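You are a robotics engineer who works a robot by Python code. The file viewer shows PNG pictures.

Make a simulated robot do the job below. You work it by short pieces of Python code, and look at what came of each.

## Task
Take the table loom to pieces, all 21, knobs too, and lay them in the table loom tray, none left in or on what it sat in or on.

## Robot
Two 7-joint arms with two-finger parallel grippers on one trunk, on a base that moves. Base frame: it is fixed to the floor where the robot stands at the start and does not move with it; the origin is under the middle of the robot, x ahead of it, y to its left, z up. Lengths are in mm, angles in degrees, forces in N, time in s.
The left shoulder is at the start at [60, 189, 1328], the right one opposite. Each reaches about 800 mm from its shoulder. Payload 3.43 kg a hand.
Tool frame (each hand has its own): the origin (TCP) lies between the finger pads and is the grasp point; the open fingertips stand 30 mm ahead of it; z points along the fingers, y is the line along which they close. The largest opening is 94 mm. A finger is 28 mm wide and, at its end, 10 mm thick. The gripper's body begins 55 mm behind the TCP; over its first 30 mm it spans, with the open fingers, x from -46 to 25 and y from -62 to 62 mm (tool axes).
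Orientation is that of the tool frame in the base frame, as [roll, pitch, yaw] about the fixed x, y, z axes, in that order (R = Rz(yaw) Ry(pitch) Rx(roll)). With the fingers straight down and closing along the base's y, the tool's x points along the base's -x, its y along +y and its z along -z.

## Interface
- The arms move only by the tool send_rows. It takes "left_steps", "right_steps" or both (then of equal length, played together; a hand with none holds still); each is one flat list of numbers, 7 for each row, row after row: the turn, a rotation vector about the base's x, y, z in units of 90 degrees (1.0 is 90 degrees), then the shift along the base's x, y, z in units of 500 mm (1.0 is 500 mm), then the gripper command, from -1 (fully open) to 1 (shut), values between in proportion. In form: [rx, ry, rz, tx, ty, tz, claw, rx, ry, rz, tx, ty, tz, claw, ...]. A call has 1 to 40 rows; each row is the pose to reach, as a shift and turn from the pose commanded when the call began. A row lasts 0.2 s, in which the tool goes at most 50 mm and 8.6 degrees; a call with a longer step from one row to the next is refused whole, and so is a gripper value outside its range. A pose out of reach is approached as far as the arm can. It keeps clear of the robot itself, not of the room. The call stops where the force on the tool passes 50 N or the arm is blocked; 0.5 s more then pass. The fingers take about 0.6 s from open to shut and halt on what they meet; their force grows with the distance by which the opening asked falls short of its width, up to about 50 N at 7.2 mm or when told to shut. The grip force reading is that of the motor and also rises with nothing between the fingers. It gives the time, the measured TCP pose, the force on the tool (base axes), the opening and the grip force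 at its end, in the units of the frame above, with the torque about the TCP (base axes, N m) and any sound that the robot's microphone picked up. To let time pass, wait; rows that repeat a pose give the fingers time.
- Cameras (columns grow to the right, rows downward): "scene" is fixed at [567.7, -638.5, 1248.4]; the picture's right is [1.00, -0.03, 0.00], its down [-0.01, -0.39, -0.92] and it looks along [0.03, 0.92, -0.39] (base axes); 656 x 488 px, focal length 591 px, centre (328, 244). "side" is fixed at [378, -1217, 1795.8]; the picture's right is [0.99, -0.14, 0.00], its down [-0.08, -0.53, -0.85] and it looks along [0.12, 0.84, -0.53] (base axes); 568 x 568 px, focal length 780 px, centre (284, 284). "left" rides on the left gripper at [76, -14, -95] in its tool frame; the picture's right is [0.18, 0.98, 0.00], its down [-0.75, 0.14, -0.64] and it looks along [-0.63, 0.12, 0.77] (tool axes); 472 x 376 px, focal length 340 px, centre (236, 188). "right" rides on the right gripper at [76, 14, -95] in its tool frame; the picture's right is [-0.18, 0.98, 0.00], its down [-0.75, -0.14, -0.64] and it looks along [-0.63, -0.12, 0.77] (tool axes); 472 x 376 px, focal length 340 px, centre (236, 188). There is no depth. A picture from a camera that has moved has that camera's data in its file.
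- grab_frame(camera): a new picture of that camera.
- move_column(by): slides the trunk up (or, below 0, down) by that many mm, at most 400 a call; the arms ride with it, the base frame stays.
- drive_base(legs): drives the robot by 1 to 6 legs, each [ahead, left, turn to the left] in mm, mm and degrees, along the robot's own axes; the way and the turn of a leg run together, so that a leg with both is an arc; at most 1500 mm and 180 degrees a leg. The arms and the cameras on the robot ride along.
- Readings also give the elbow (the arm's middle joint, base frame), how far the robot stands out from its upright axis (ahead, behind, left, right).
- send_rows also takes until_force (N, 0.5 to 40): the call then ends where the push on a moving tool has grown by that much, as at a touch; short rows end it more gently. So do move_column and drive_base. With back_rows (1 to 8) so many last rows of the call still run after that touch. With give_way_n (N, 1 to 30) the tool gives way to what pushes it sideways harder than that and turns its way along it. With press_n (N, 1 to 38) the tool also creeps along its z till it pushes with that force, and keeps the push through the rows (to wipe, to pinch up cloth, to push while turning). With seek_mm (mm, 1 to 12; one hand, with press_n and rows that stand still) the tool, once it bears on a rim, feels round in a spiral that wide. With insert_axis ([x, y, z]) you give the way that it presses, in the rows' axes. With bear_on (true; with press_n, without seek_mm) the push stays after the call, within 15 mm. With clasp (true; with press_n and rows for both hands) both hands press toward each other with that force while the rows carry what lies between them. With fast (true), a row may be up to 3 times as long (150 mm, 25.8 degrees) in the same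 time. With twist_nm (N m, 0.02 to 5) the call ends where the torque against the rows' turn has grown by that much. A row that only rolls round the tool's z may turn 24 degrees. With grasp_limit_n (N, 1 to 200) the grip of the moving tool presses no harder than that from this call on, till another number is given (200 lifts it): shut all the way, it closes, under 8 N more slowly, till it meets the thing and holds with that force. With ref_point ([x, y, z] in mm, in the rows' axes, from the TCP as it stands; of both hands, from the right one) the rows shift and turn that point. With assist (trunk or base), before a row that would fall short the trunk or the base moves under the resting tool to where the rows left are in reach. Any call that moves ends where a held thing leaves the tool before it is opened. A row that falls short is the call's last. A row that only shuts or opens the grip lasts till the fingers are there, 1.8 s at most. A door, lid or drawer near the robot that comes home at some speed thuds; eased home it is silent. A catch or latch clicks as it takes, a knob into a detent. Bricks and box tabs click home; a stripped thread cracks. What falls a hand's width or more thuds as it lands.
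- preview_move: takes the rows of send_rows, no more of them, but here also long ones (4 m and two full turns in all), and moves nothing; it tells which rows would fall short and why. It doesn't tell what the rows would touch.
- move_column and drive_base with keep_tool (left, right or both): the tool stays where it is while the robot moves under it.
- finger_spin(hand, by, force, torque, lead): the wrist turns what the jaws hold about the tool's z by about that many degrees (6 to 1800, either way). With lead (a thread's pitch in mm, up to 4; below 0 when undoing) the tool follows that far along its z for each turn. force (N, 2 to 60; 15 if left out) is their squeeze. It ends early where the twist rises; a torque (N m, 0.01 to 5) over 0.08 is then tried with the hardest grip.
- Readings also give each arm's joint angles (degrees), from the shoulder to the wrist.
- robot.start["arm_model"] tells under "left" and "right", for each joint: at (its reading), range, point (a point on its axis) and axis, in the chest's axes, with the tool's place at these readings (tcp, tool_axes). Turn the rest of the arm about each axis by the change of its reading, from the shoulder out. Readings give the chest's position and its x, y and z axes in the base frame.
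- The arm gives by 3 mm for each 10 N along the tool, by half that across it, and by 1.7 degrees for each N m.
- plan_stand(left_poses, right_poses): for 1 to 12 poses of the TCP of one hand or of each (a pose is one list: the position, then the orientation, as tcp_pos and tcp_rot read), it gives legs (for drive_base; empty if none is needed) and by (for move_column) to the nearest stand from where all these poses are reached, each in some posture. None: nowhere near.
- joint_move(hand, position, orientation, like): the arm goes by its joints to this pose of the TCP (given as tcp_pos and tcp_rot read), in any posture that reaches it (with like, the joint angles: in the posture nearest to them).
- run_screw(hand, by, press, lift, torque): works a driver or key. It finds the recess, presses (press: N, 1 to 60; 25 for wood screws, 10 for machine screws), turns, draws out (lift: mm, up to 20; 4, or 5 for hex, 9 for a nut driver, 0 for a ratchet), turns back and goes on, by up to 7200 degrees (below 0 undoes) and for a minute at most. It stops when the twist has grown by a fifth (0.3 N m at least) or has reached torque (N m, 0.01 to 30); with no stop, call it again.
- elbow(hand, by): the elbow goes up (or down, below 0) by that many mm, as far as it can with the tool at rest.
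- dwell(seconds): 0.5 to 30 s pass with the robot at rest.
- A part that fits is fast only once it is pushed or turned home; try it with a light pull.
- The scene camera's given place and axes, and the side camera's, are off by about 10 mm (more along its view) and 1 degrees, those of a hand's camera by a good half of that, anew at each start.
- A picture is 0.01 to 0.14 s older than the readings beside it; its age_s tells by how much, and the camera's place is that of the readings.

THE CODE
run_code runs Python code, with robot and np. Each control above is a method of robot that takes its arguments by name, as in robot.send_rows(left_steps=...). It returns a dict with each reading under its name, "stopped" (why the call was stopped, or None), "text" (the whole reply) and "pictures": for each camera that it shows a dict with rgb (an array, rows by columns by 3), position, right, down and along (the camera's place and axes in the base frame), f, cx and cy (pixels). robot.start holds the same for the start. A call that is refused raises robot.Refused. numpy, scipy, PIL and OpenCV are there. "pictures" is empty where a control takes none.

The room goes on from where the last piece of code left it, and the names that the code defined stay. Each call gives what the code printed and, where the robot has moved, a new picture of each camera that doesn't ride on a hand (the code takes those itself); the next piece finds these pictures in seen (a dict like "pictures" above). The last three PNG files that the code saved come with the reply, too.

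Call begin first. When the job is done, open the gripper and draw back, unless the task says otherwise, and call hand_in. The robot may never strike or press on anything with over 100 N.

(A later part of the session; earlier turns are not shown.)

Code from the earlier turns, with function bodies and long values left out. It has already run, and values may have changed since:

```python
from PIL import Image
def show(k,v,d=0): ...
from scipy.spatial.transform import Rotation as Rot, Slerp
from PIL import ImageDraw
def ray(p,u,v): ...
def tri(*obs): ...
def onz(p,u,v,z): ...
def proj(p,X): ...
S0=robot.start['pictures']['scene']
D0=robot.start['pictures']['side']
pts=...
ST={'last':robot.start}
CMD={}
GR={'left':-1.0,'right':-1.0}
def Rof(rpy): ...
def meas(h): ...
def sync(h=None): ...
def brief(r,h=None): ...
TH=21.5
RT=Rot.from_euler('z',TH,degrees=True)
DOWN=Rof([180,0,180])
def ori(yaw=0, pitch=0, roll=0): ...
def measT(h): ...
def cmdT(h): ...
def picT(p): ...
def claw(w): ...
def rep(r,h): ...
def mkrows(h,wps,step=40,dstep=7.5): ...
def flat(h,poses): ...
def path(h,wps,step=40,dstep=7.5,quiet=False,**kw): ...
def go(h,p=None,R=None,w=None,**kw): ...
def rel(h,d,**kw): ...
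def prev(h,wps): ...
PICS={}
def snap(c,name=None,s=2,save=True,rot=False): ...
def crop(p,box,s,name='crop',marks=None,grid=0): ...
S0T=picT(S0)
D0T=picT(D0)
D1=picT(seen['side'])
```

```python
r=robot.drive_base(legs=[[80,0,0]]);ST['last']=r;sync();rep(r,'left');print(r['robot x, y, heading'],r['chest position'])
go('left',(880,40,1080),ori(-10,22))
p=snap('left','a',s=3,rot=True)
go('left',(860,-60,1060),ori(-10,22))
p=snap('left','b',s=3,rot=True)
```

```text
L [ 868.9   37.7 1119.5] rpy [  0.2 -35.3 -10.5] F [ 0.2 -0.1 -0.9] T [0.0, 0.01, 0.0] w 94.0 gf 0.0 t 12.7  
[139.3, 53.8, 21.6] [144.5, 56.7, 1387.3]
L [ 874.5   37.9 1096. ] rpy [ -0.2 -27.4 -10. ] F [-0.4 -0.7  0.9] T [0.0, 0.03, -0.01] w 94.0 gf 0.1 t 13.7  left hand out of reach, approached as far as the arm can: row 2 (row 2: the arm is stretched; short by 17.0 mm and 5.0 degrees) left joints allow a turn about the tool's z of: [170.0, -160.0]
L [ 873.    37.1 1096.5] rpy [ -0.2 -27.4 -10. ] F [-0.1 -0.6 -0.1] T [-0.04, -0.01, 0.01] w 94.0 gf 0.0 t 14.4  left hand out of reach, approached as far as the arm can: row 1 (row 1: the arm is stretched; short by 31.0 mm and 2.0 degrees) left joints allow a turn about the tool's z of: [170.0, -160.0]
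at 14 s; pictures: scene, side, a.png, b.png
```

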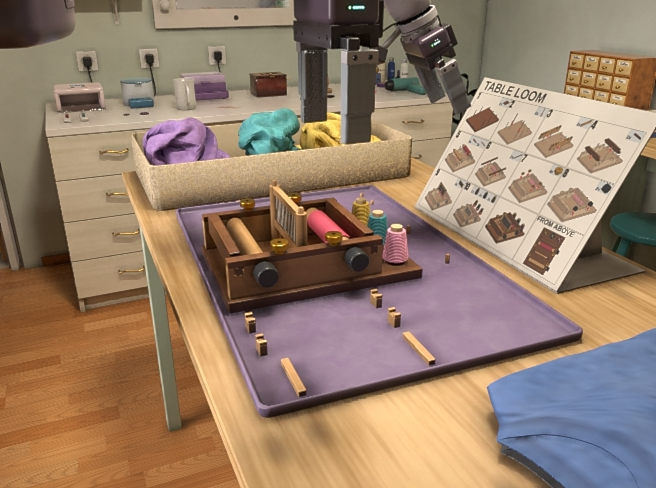

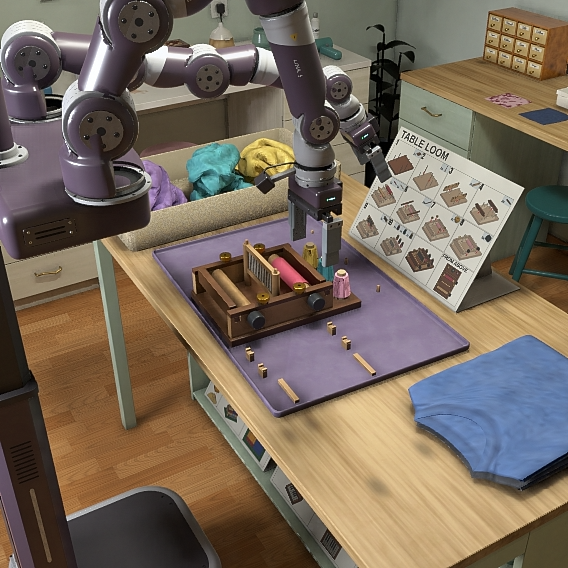

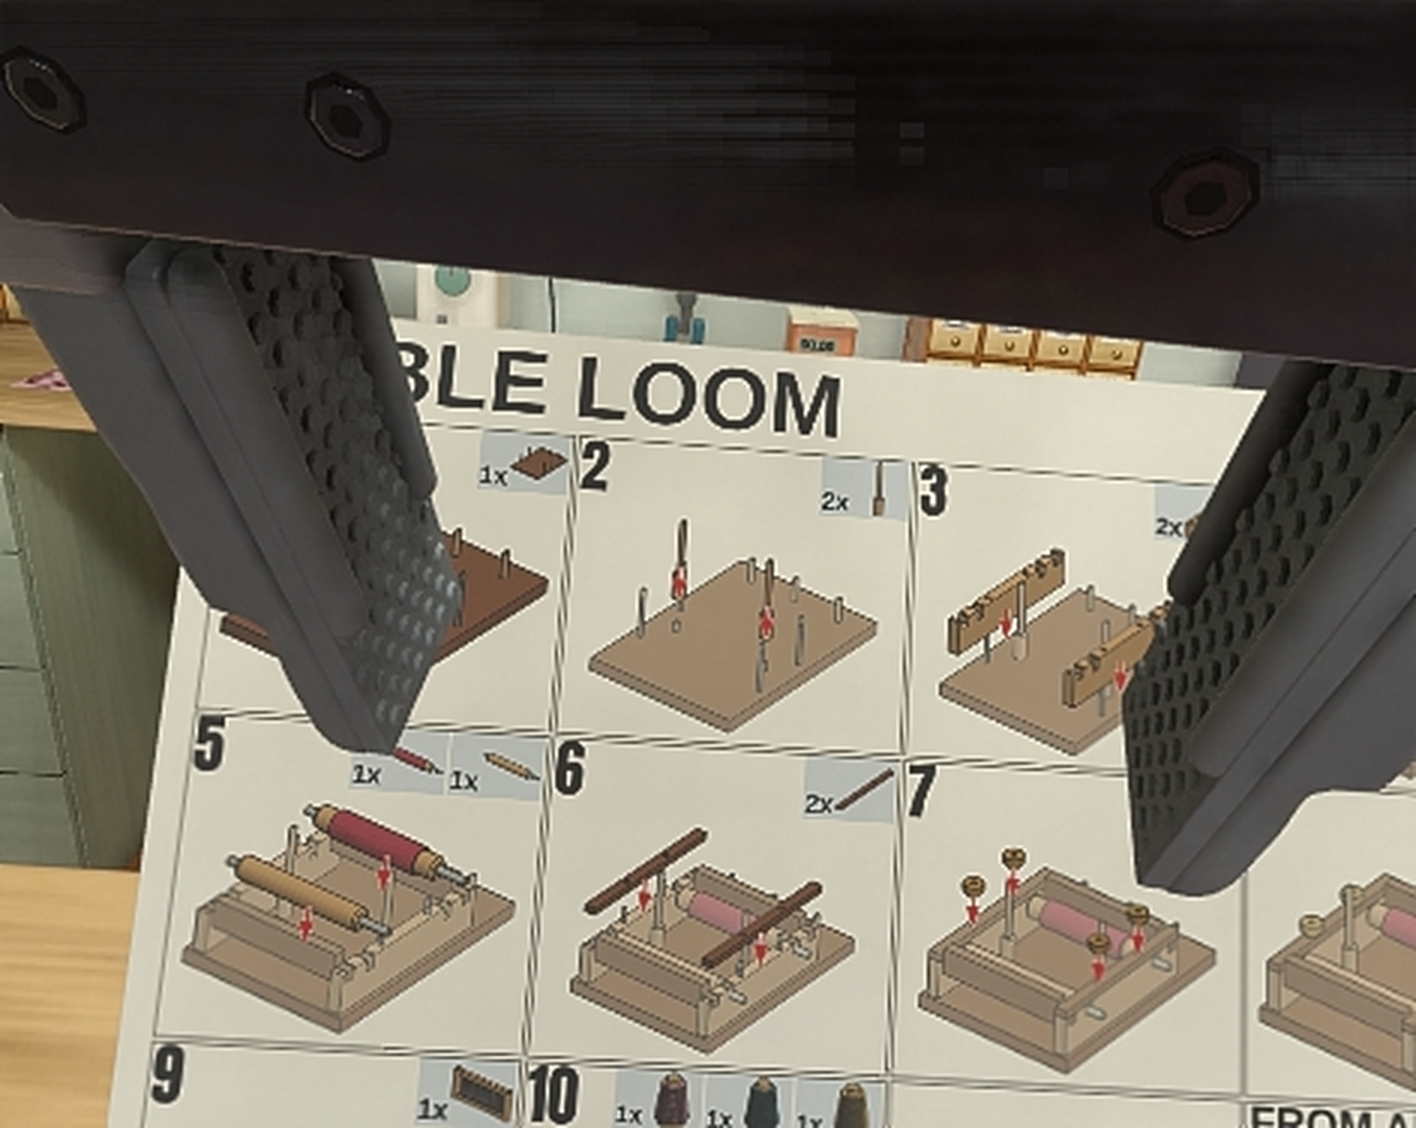

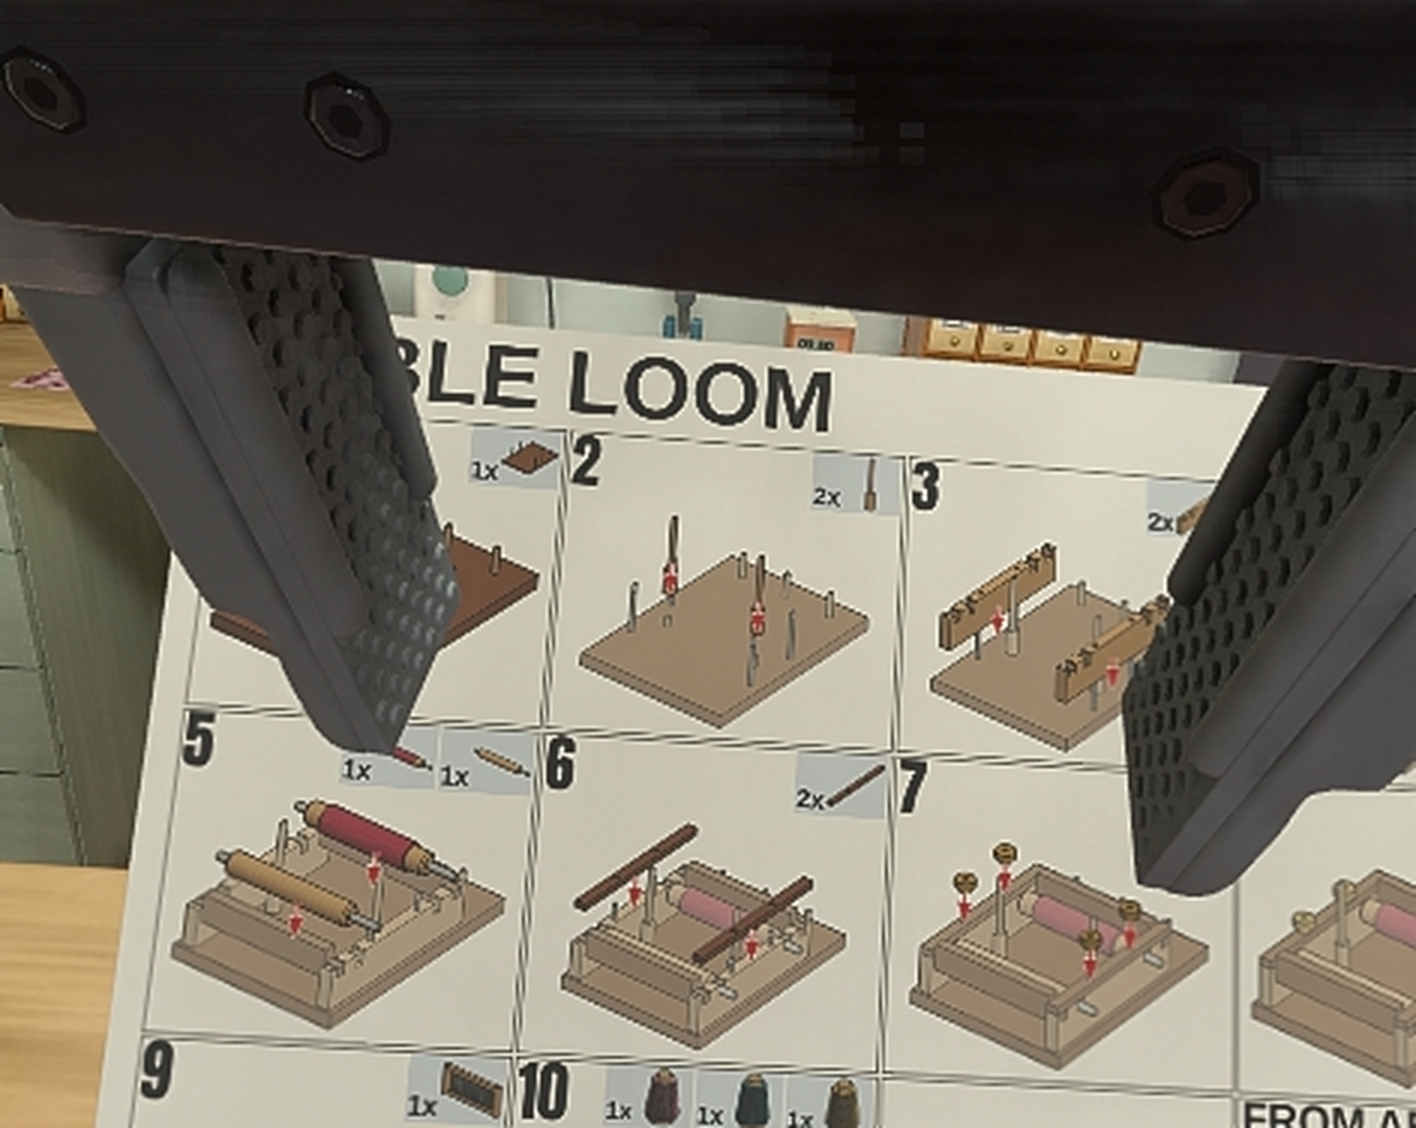

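```python
sync()
go('left',(830,30,1160),ori(-10,32))
r=robot.move_column(by=-80);ST['last']=r;sync();rep(r,'left');rep(r,'right')
go('left',(850,-50,1050),ori(-20,28))
p=snap('left','a',s=3,rot=True)
go('left',(850,20,1020),ori(-10,20))
p=snap('left','b',s=3,rot=True)
```

```text
L [ 825.7   26.9 1159.4] rpy [ -0.1 -31.8 -10.1] F [ 0.2 -0.2 -0.1] T [-0.01, 0.04, 0.0] w 94.0 gf 0.1 t 16.1  left joints allow a turn about the tool's z of: [190.0, -160.0]
L [ 825.9   28.4 1078.3] rpy [ -0.  -31.8 -10.1] F [0.3 0.5 0.5] T [-0.01, 0.04, 0.02] w 94.0 gf 0.2 t 17.6  
R [ 527.1 -281.5 1072.3] rpy [-0.1  0.1 -0.1] F [-0.5 -0.4  0.5] T [0.01, 0.03, -0.02] w 94.2 gf 0.2 t 17.6  
L [ 849.4  -52.4 1050.1] rpy [  0.5 -28.  -20.1] F [ 1.1 -1.   0.4] T [-0.01, 0.01, 0.0] w 94.0 gf 0.0 t 18.9  left joints allow a turn about the tool's z of: [170.0, -170.0]
L [ 849.1   11.5 1023.9] rpy [  0.1 -20.9 -11.1] F [0.  0.6 0.2] T [-0.01, 0.01, -0.01] w 94.0 gf 0.1 t 19.8  left hand out of reach, approached as far as the arm can: row 2 (row 2: joint 6 at its end (1 is at the shoulder); short by 10.0 mm and 2.0 degrees) left joints allow a turn about the tool's z of: [170.0, -160.0]
at 20 s; pictures: scene, side, a.png, b.png
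```

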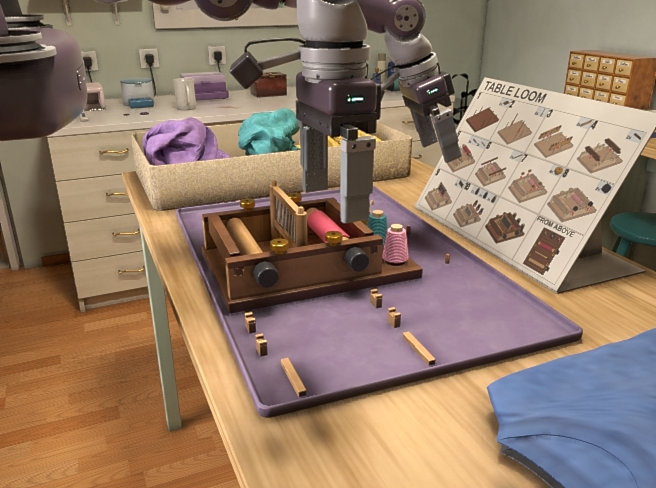

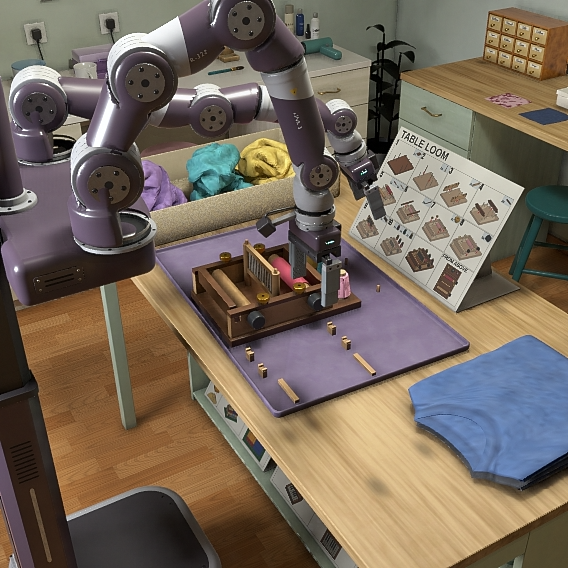

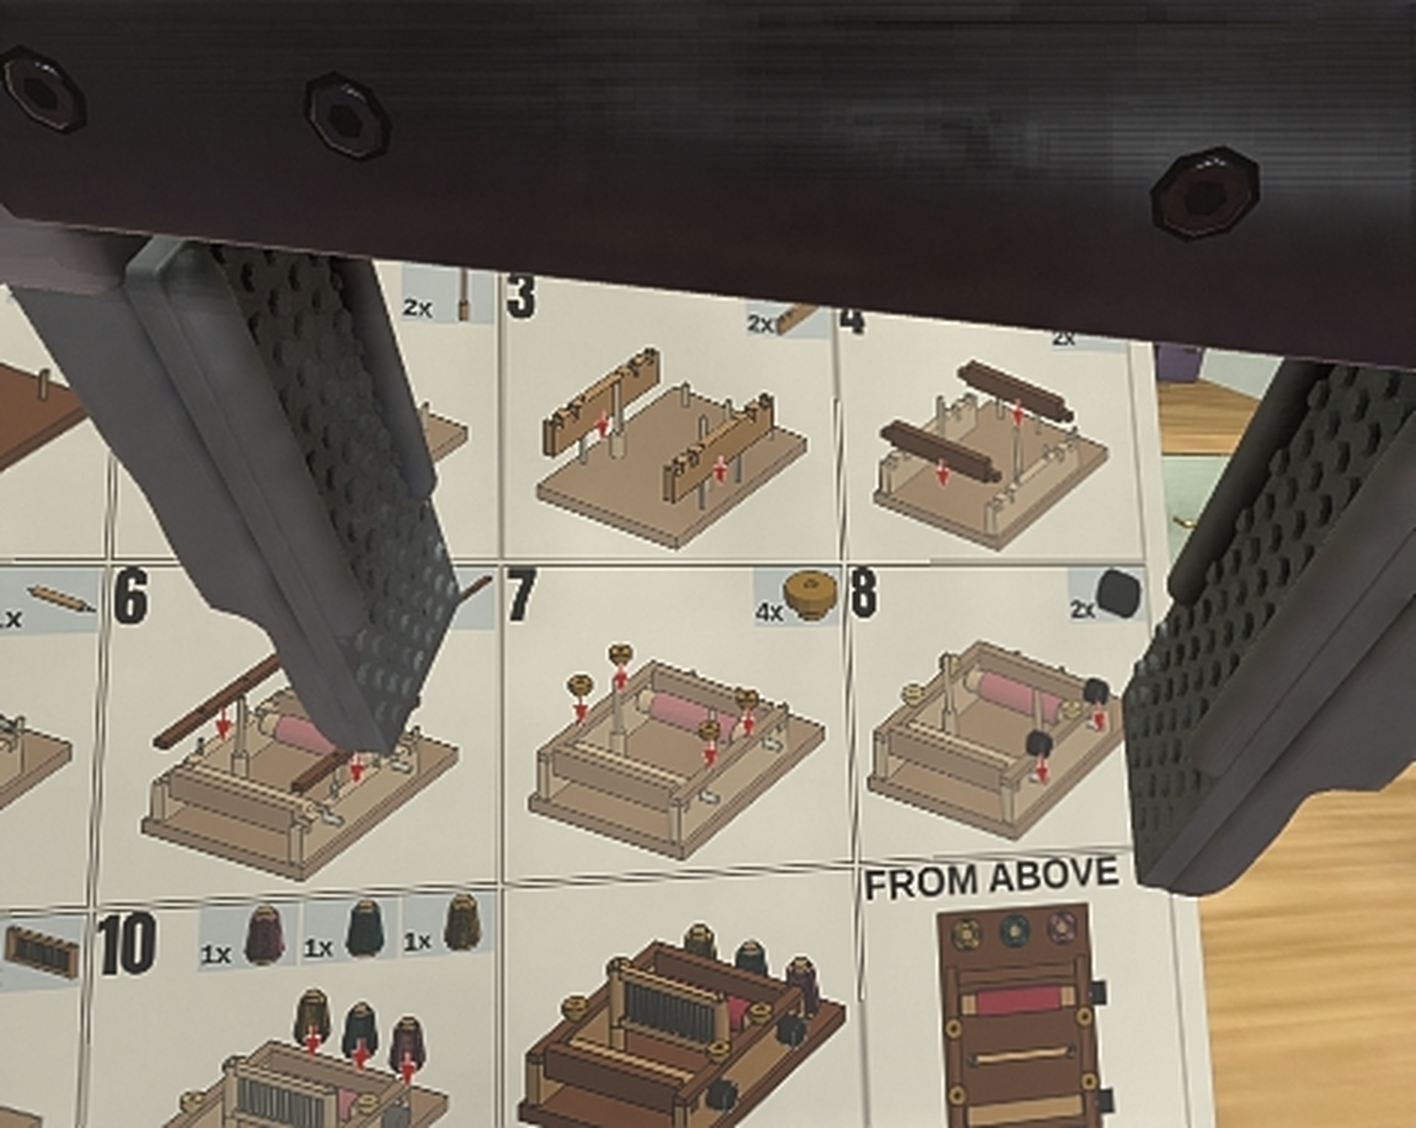

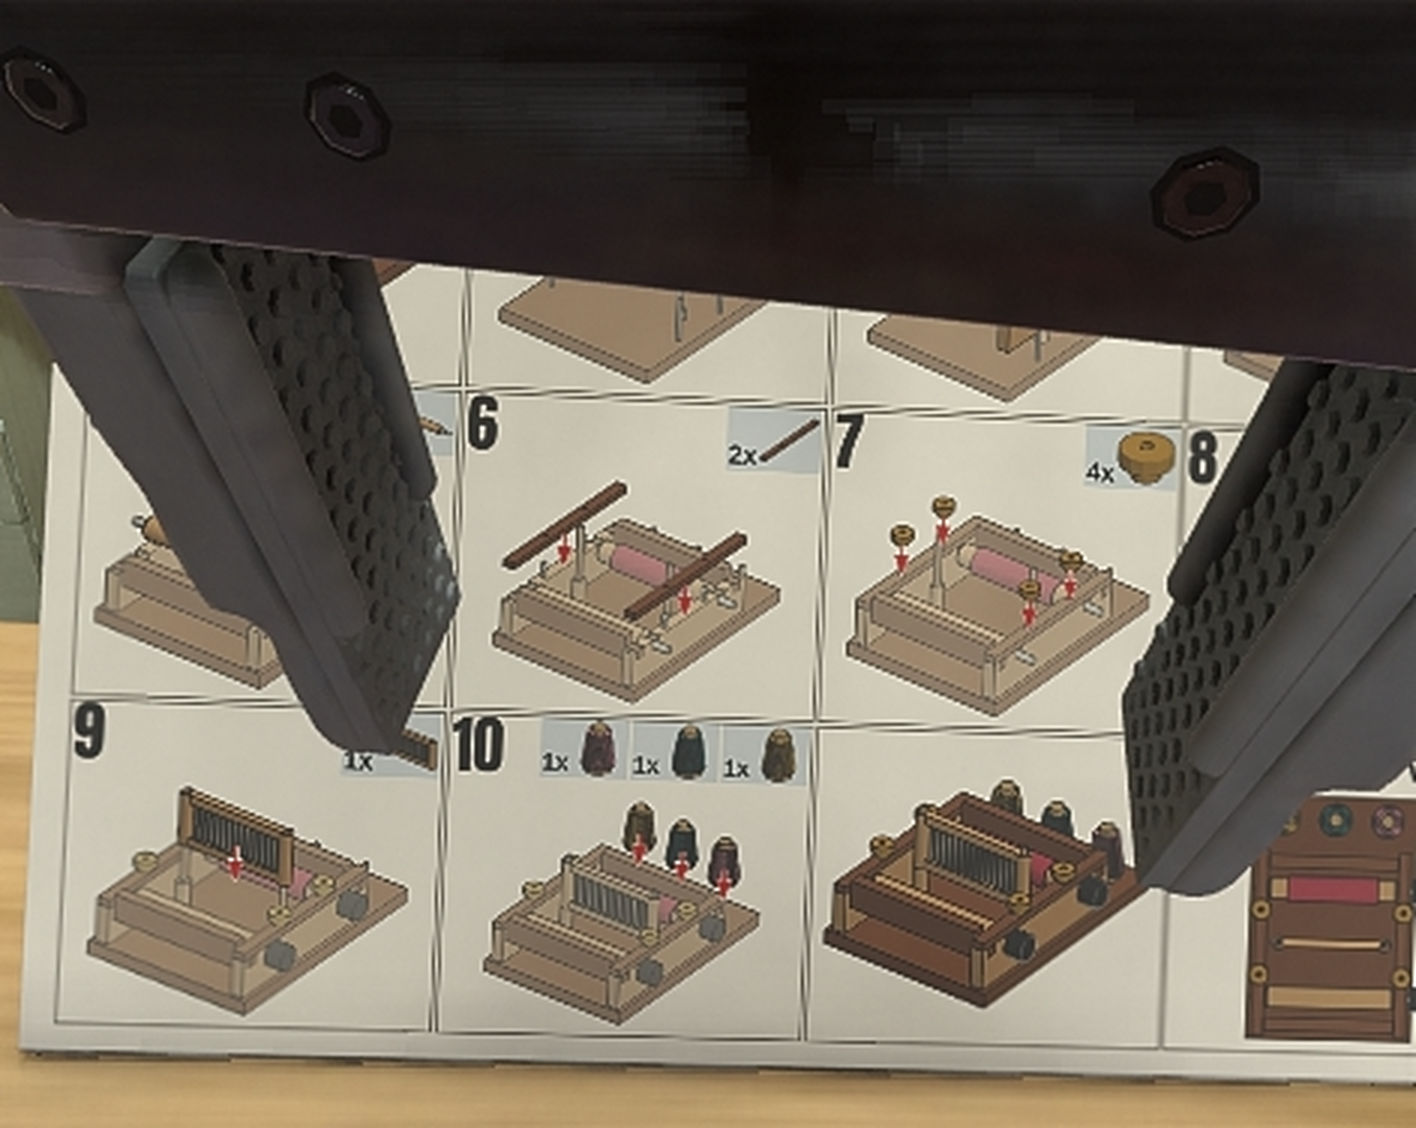

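```python
def snap(c,name=None,s=2,save=True,rot=False):
    r=robot.grab_frame(camera=c);p=picT(r['pictures'][c]);name=name or c;PICS[name]=p;p['cam']=c
    if c in('left','right'): p['tool']=measT(c)
    if save:
        im=Image.fromarray(p['rgb']);im=im.resize((im.width*s,im.height*s),Image.LANCZOS)
        if rot: im=im.rotate(180)
        im.save(name+'.png')
    return p
sync()
go('right',(480,-400,1120),ori(0))
path('left',[((780,20,1110),ori(-10,25)),((600,-20,1130),ori(-10,-5))])
p=snap('left','L1',s=3)
go('left',(520,-20,1130),ori(-10,-15))
p=snap('left','L2',s=3)
go('left',(560,60,1100),ori(-90,-10))
p=snap('left','L3',s=3)
```

```text
R [ 480.8 -401.  1122.2] rpy [0.1 0.1 0.2] F [-1.1 -0.  -0.6] T [-0.01, 0.02, -0.01] w 94.2 gf 0.0 t 21.1  right joints allow a turn about the tool's z of: [210.0, -130.0]
L [ 597.1  -21.2 1133.8] rpy [  0.1   4.8 -10.2] F [-0.2  0.2 -0.7] T [0.03, 0.02, 0.0] w 94.0 gf 0.0 t 23.6  left joints allow a turn about the tool's z of: [180.0, -150.0]
L [ 517.2  -20.8 1133.2] rpy [  0.1  14.8 -10. ] F [-0.1  0.   0.4] T [-0.02, 0.01, -0.01] w 94.0 gf 0.0 t 24.5  left joints allow a turn about the tool's z of: [190.0, -150.0]
L [ 560.3   60.1 1101.5] rpy [ -0.   10.2 -90.3] F [ 0.7 -0.4 -0.3] T [-0.0, -0.01, -0.01] w 94.0 gf 0.0 t 27.9  left joints allow a turn about the tool's z of: [120.0, -220.0]
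at 28 s; pictures: scene, side, L1.png, L2.png, L3.png
```

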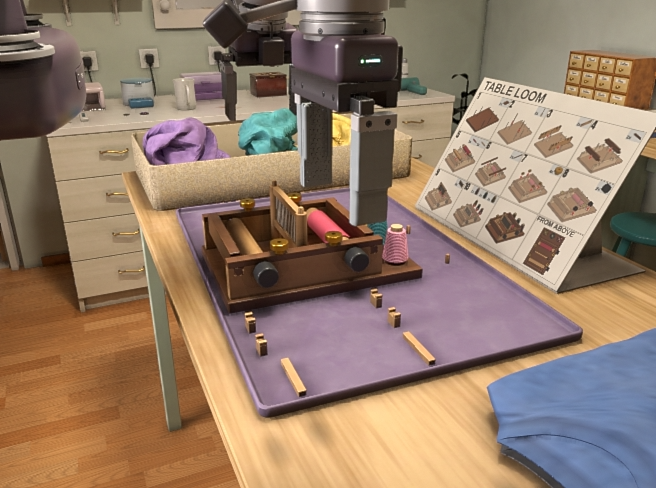

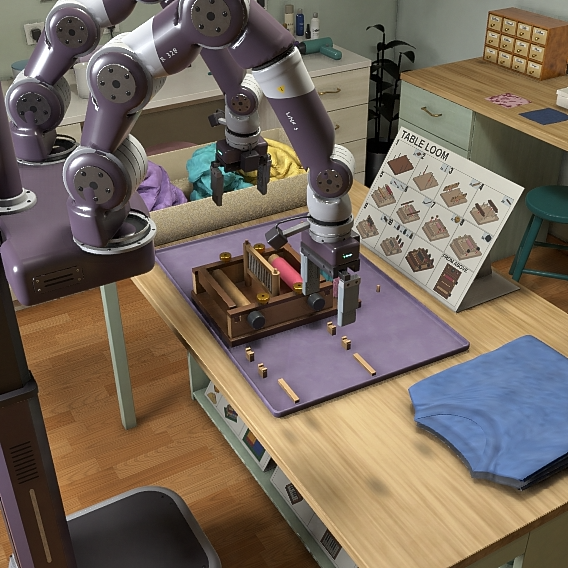

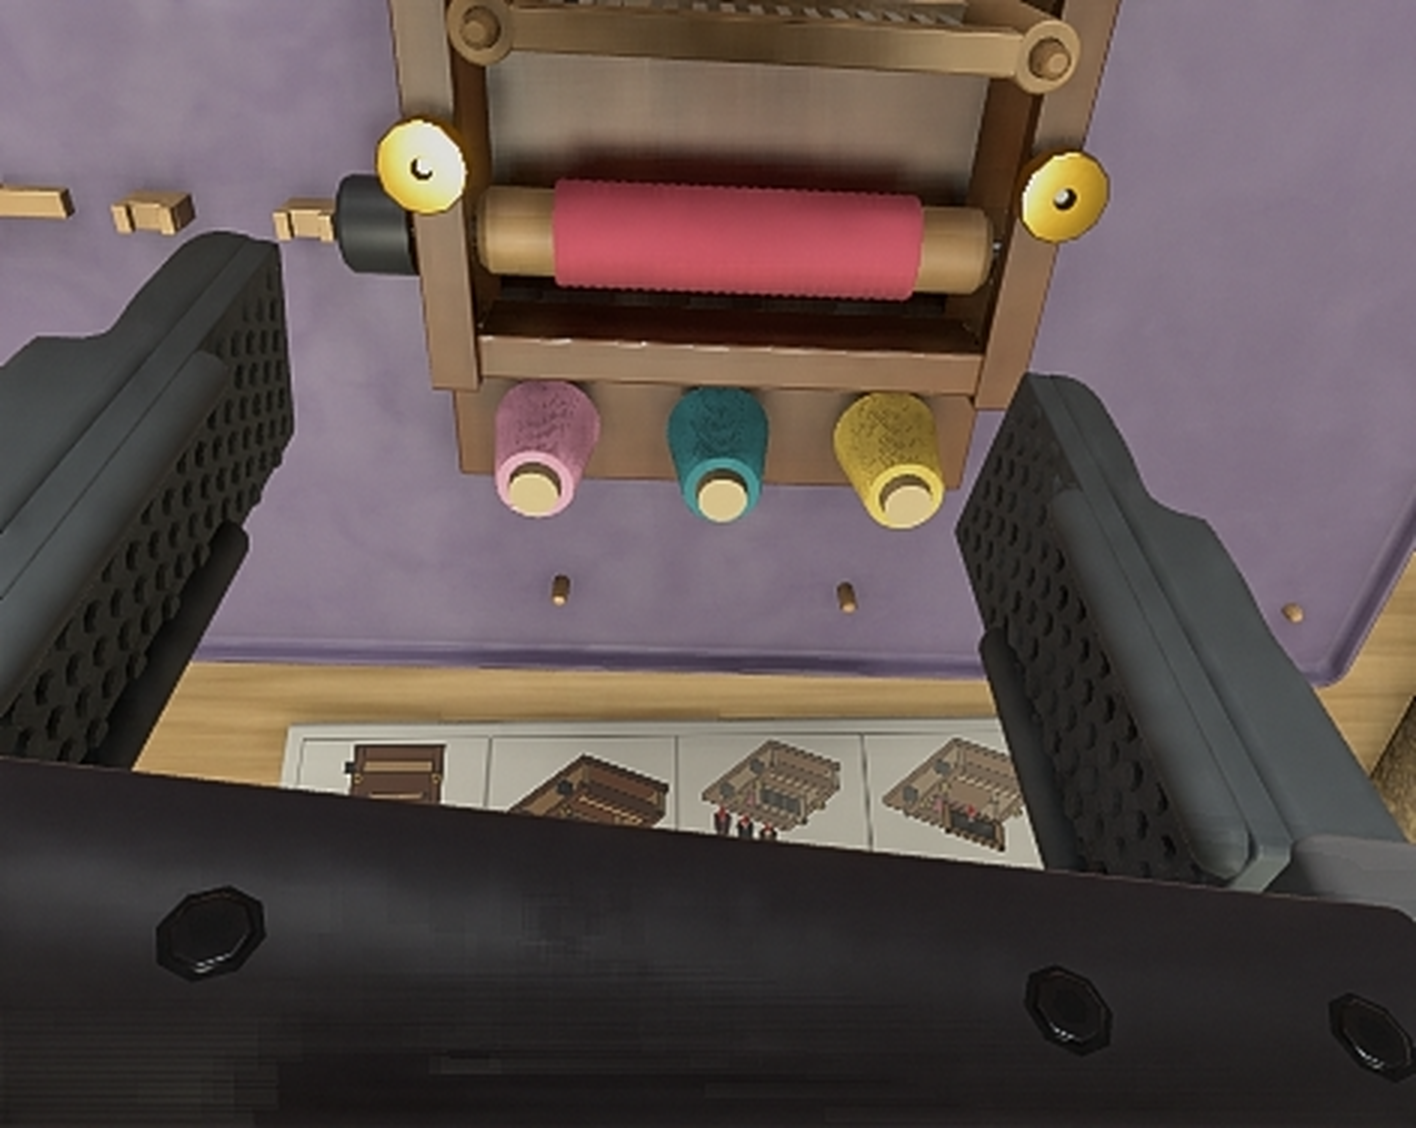

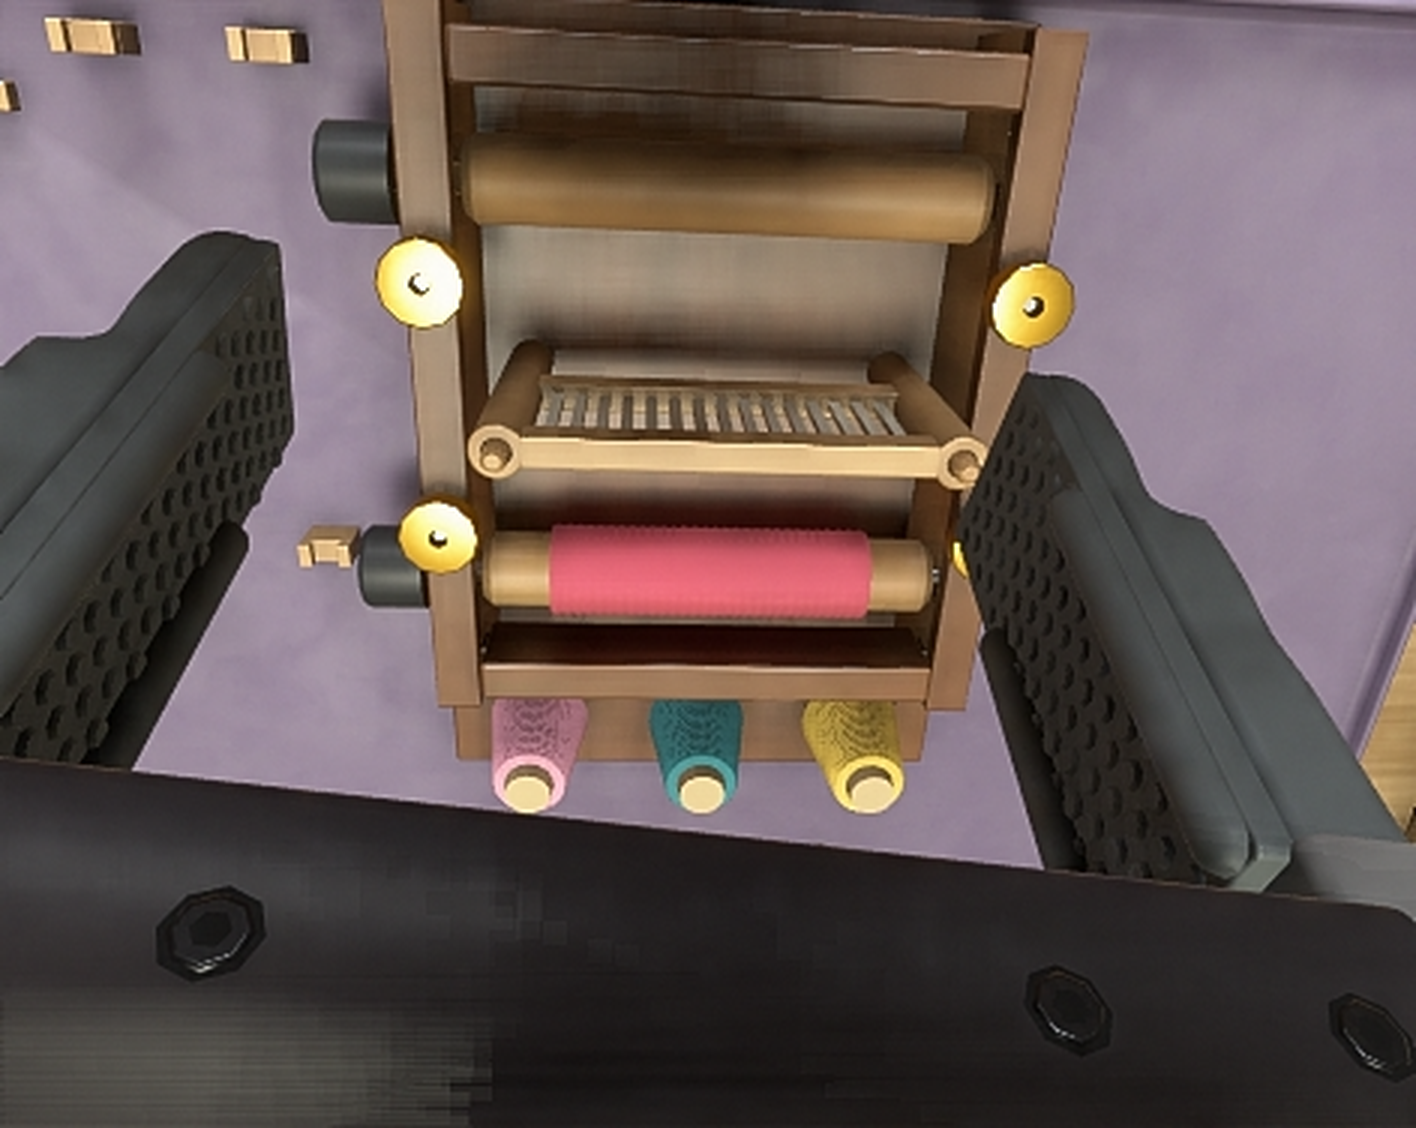

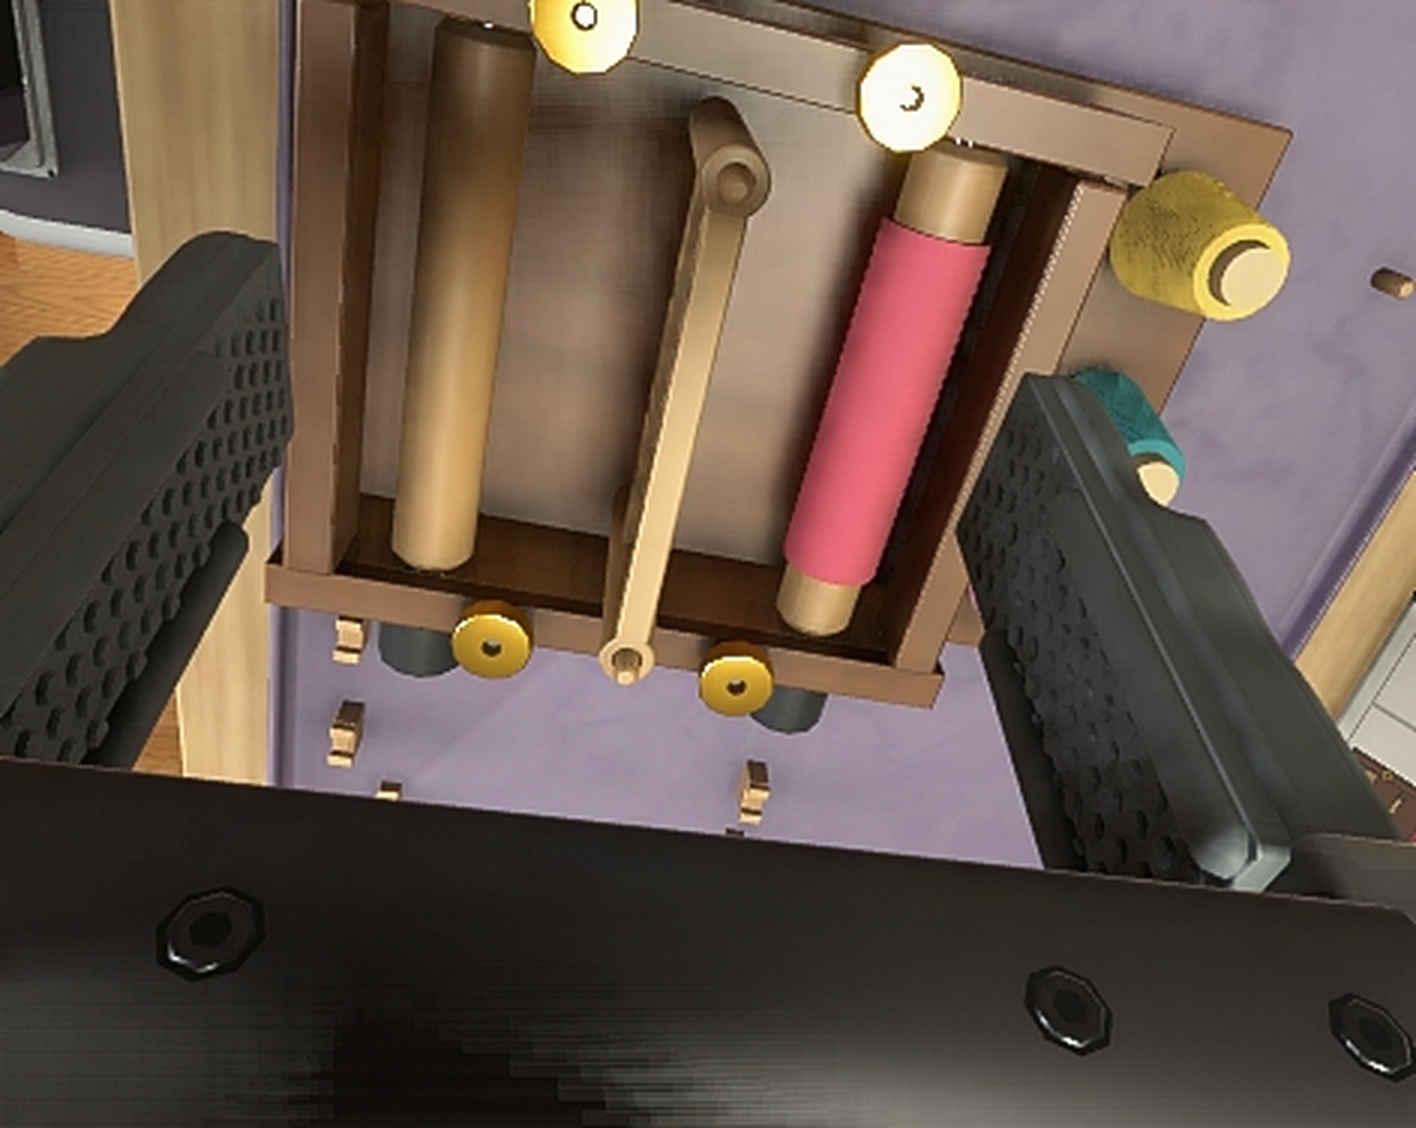

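```python
sync()
go('left',(560,170,1130),ori(-10,-10))
p=snap('left','L4',s=3)
go('left',(570,-90,1100),ori(80,-12))
p=snap('left','L5',s=3)
go('left',(620,-20,1090),ori(165,-15))
p=snap('left','L6',s=3)
```

```text
L [ 559.7  171.2 1128.8] rpy [-0.1  9.8 -9.8] F [-0.6 -0.7  0.2] T [-0.02, 0.02, -0.02] w 94.0 gf 0.0 t 30.7  left joints allow a turn about the tool's z of: [160.0, -170.0]
L [ 569.8  -90.5 1098.7] rpy [-0.1 11.5 80.3] F [ 0.3 -0.  -1. ] T [-0.02, -0.01, 0.01] w 94.0 gf 0.1 t 33.7  left joints allow a turn about the tool's z of: [270.0, -70.0]
L [ 610.1  -33.9 1090.5] rpy [  0.1  14.  147.4] F [-0.3 -0.1  0.7] T [-0.02, -0.0, -0.01] w 94.0 gf 0.0 t 36.3  left hand out of reach, approached as far as the arm can: row 10 (row 10: joint 7 at its end (1 is at the shoulder); short by 2.0 mm and 3.0 degrees) left joints allow a turn about the tool's z of: [340.0, 0.0]
at 36 s; pictures: scene, side, L4.png, L5.png, L6.png
```

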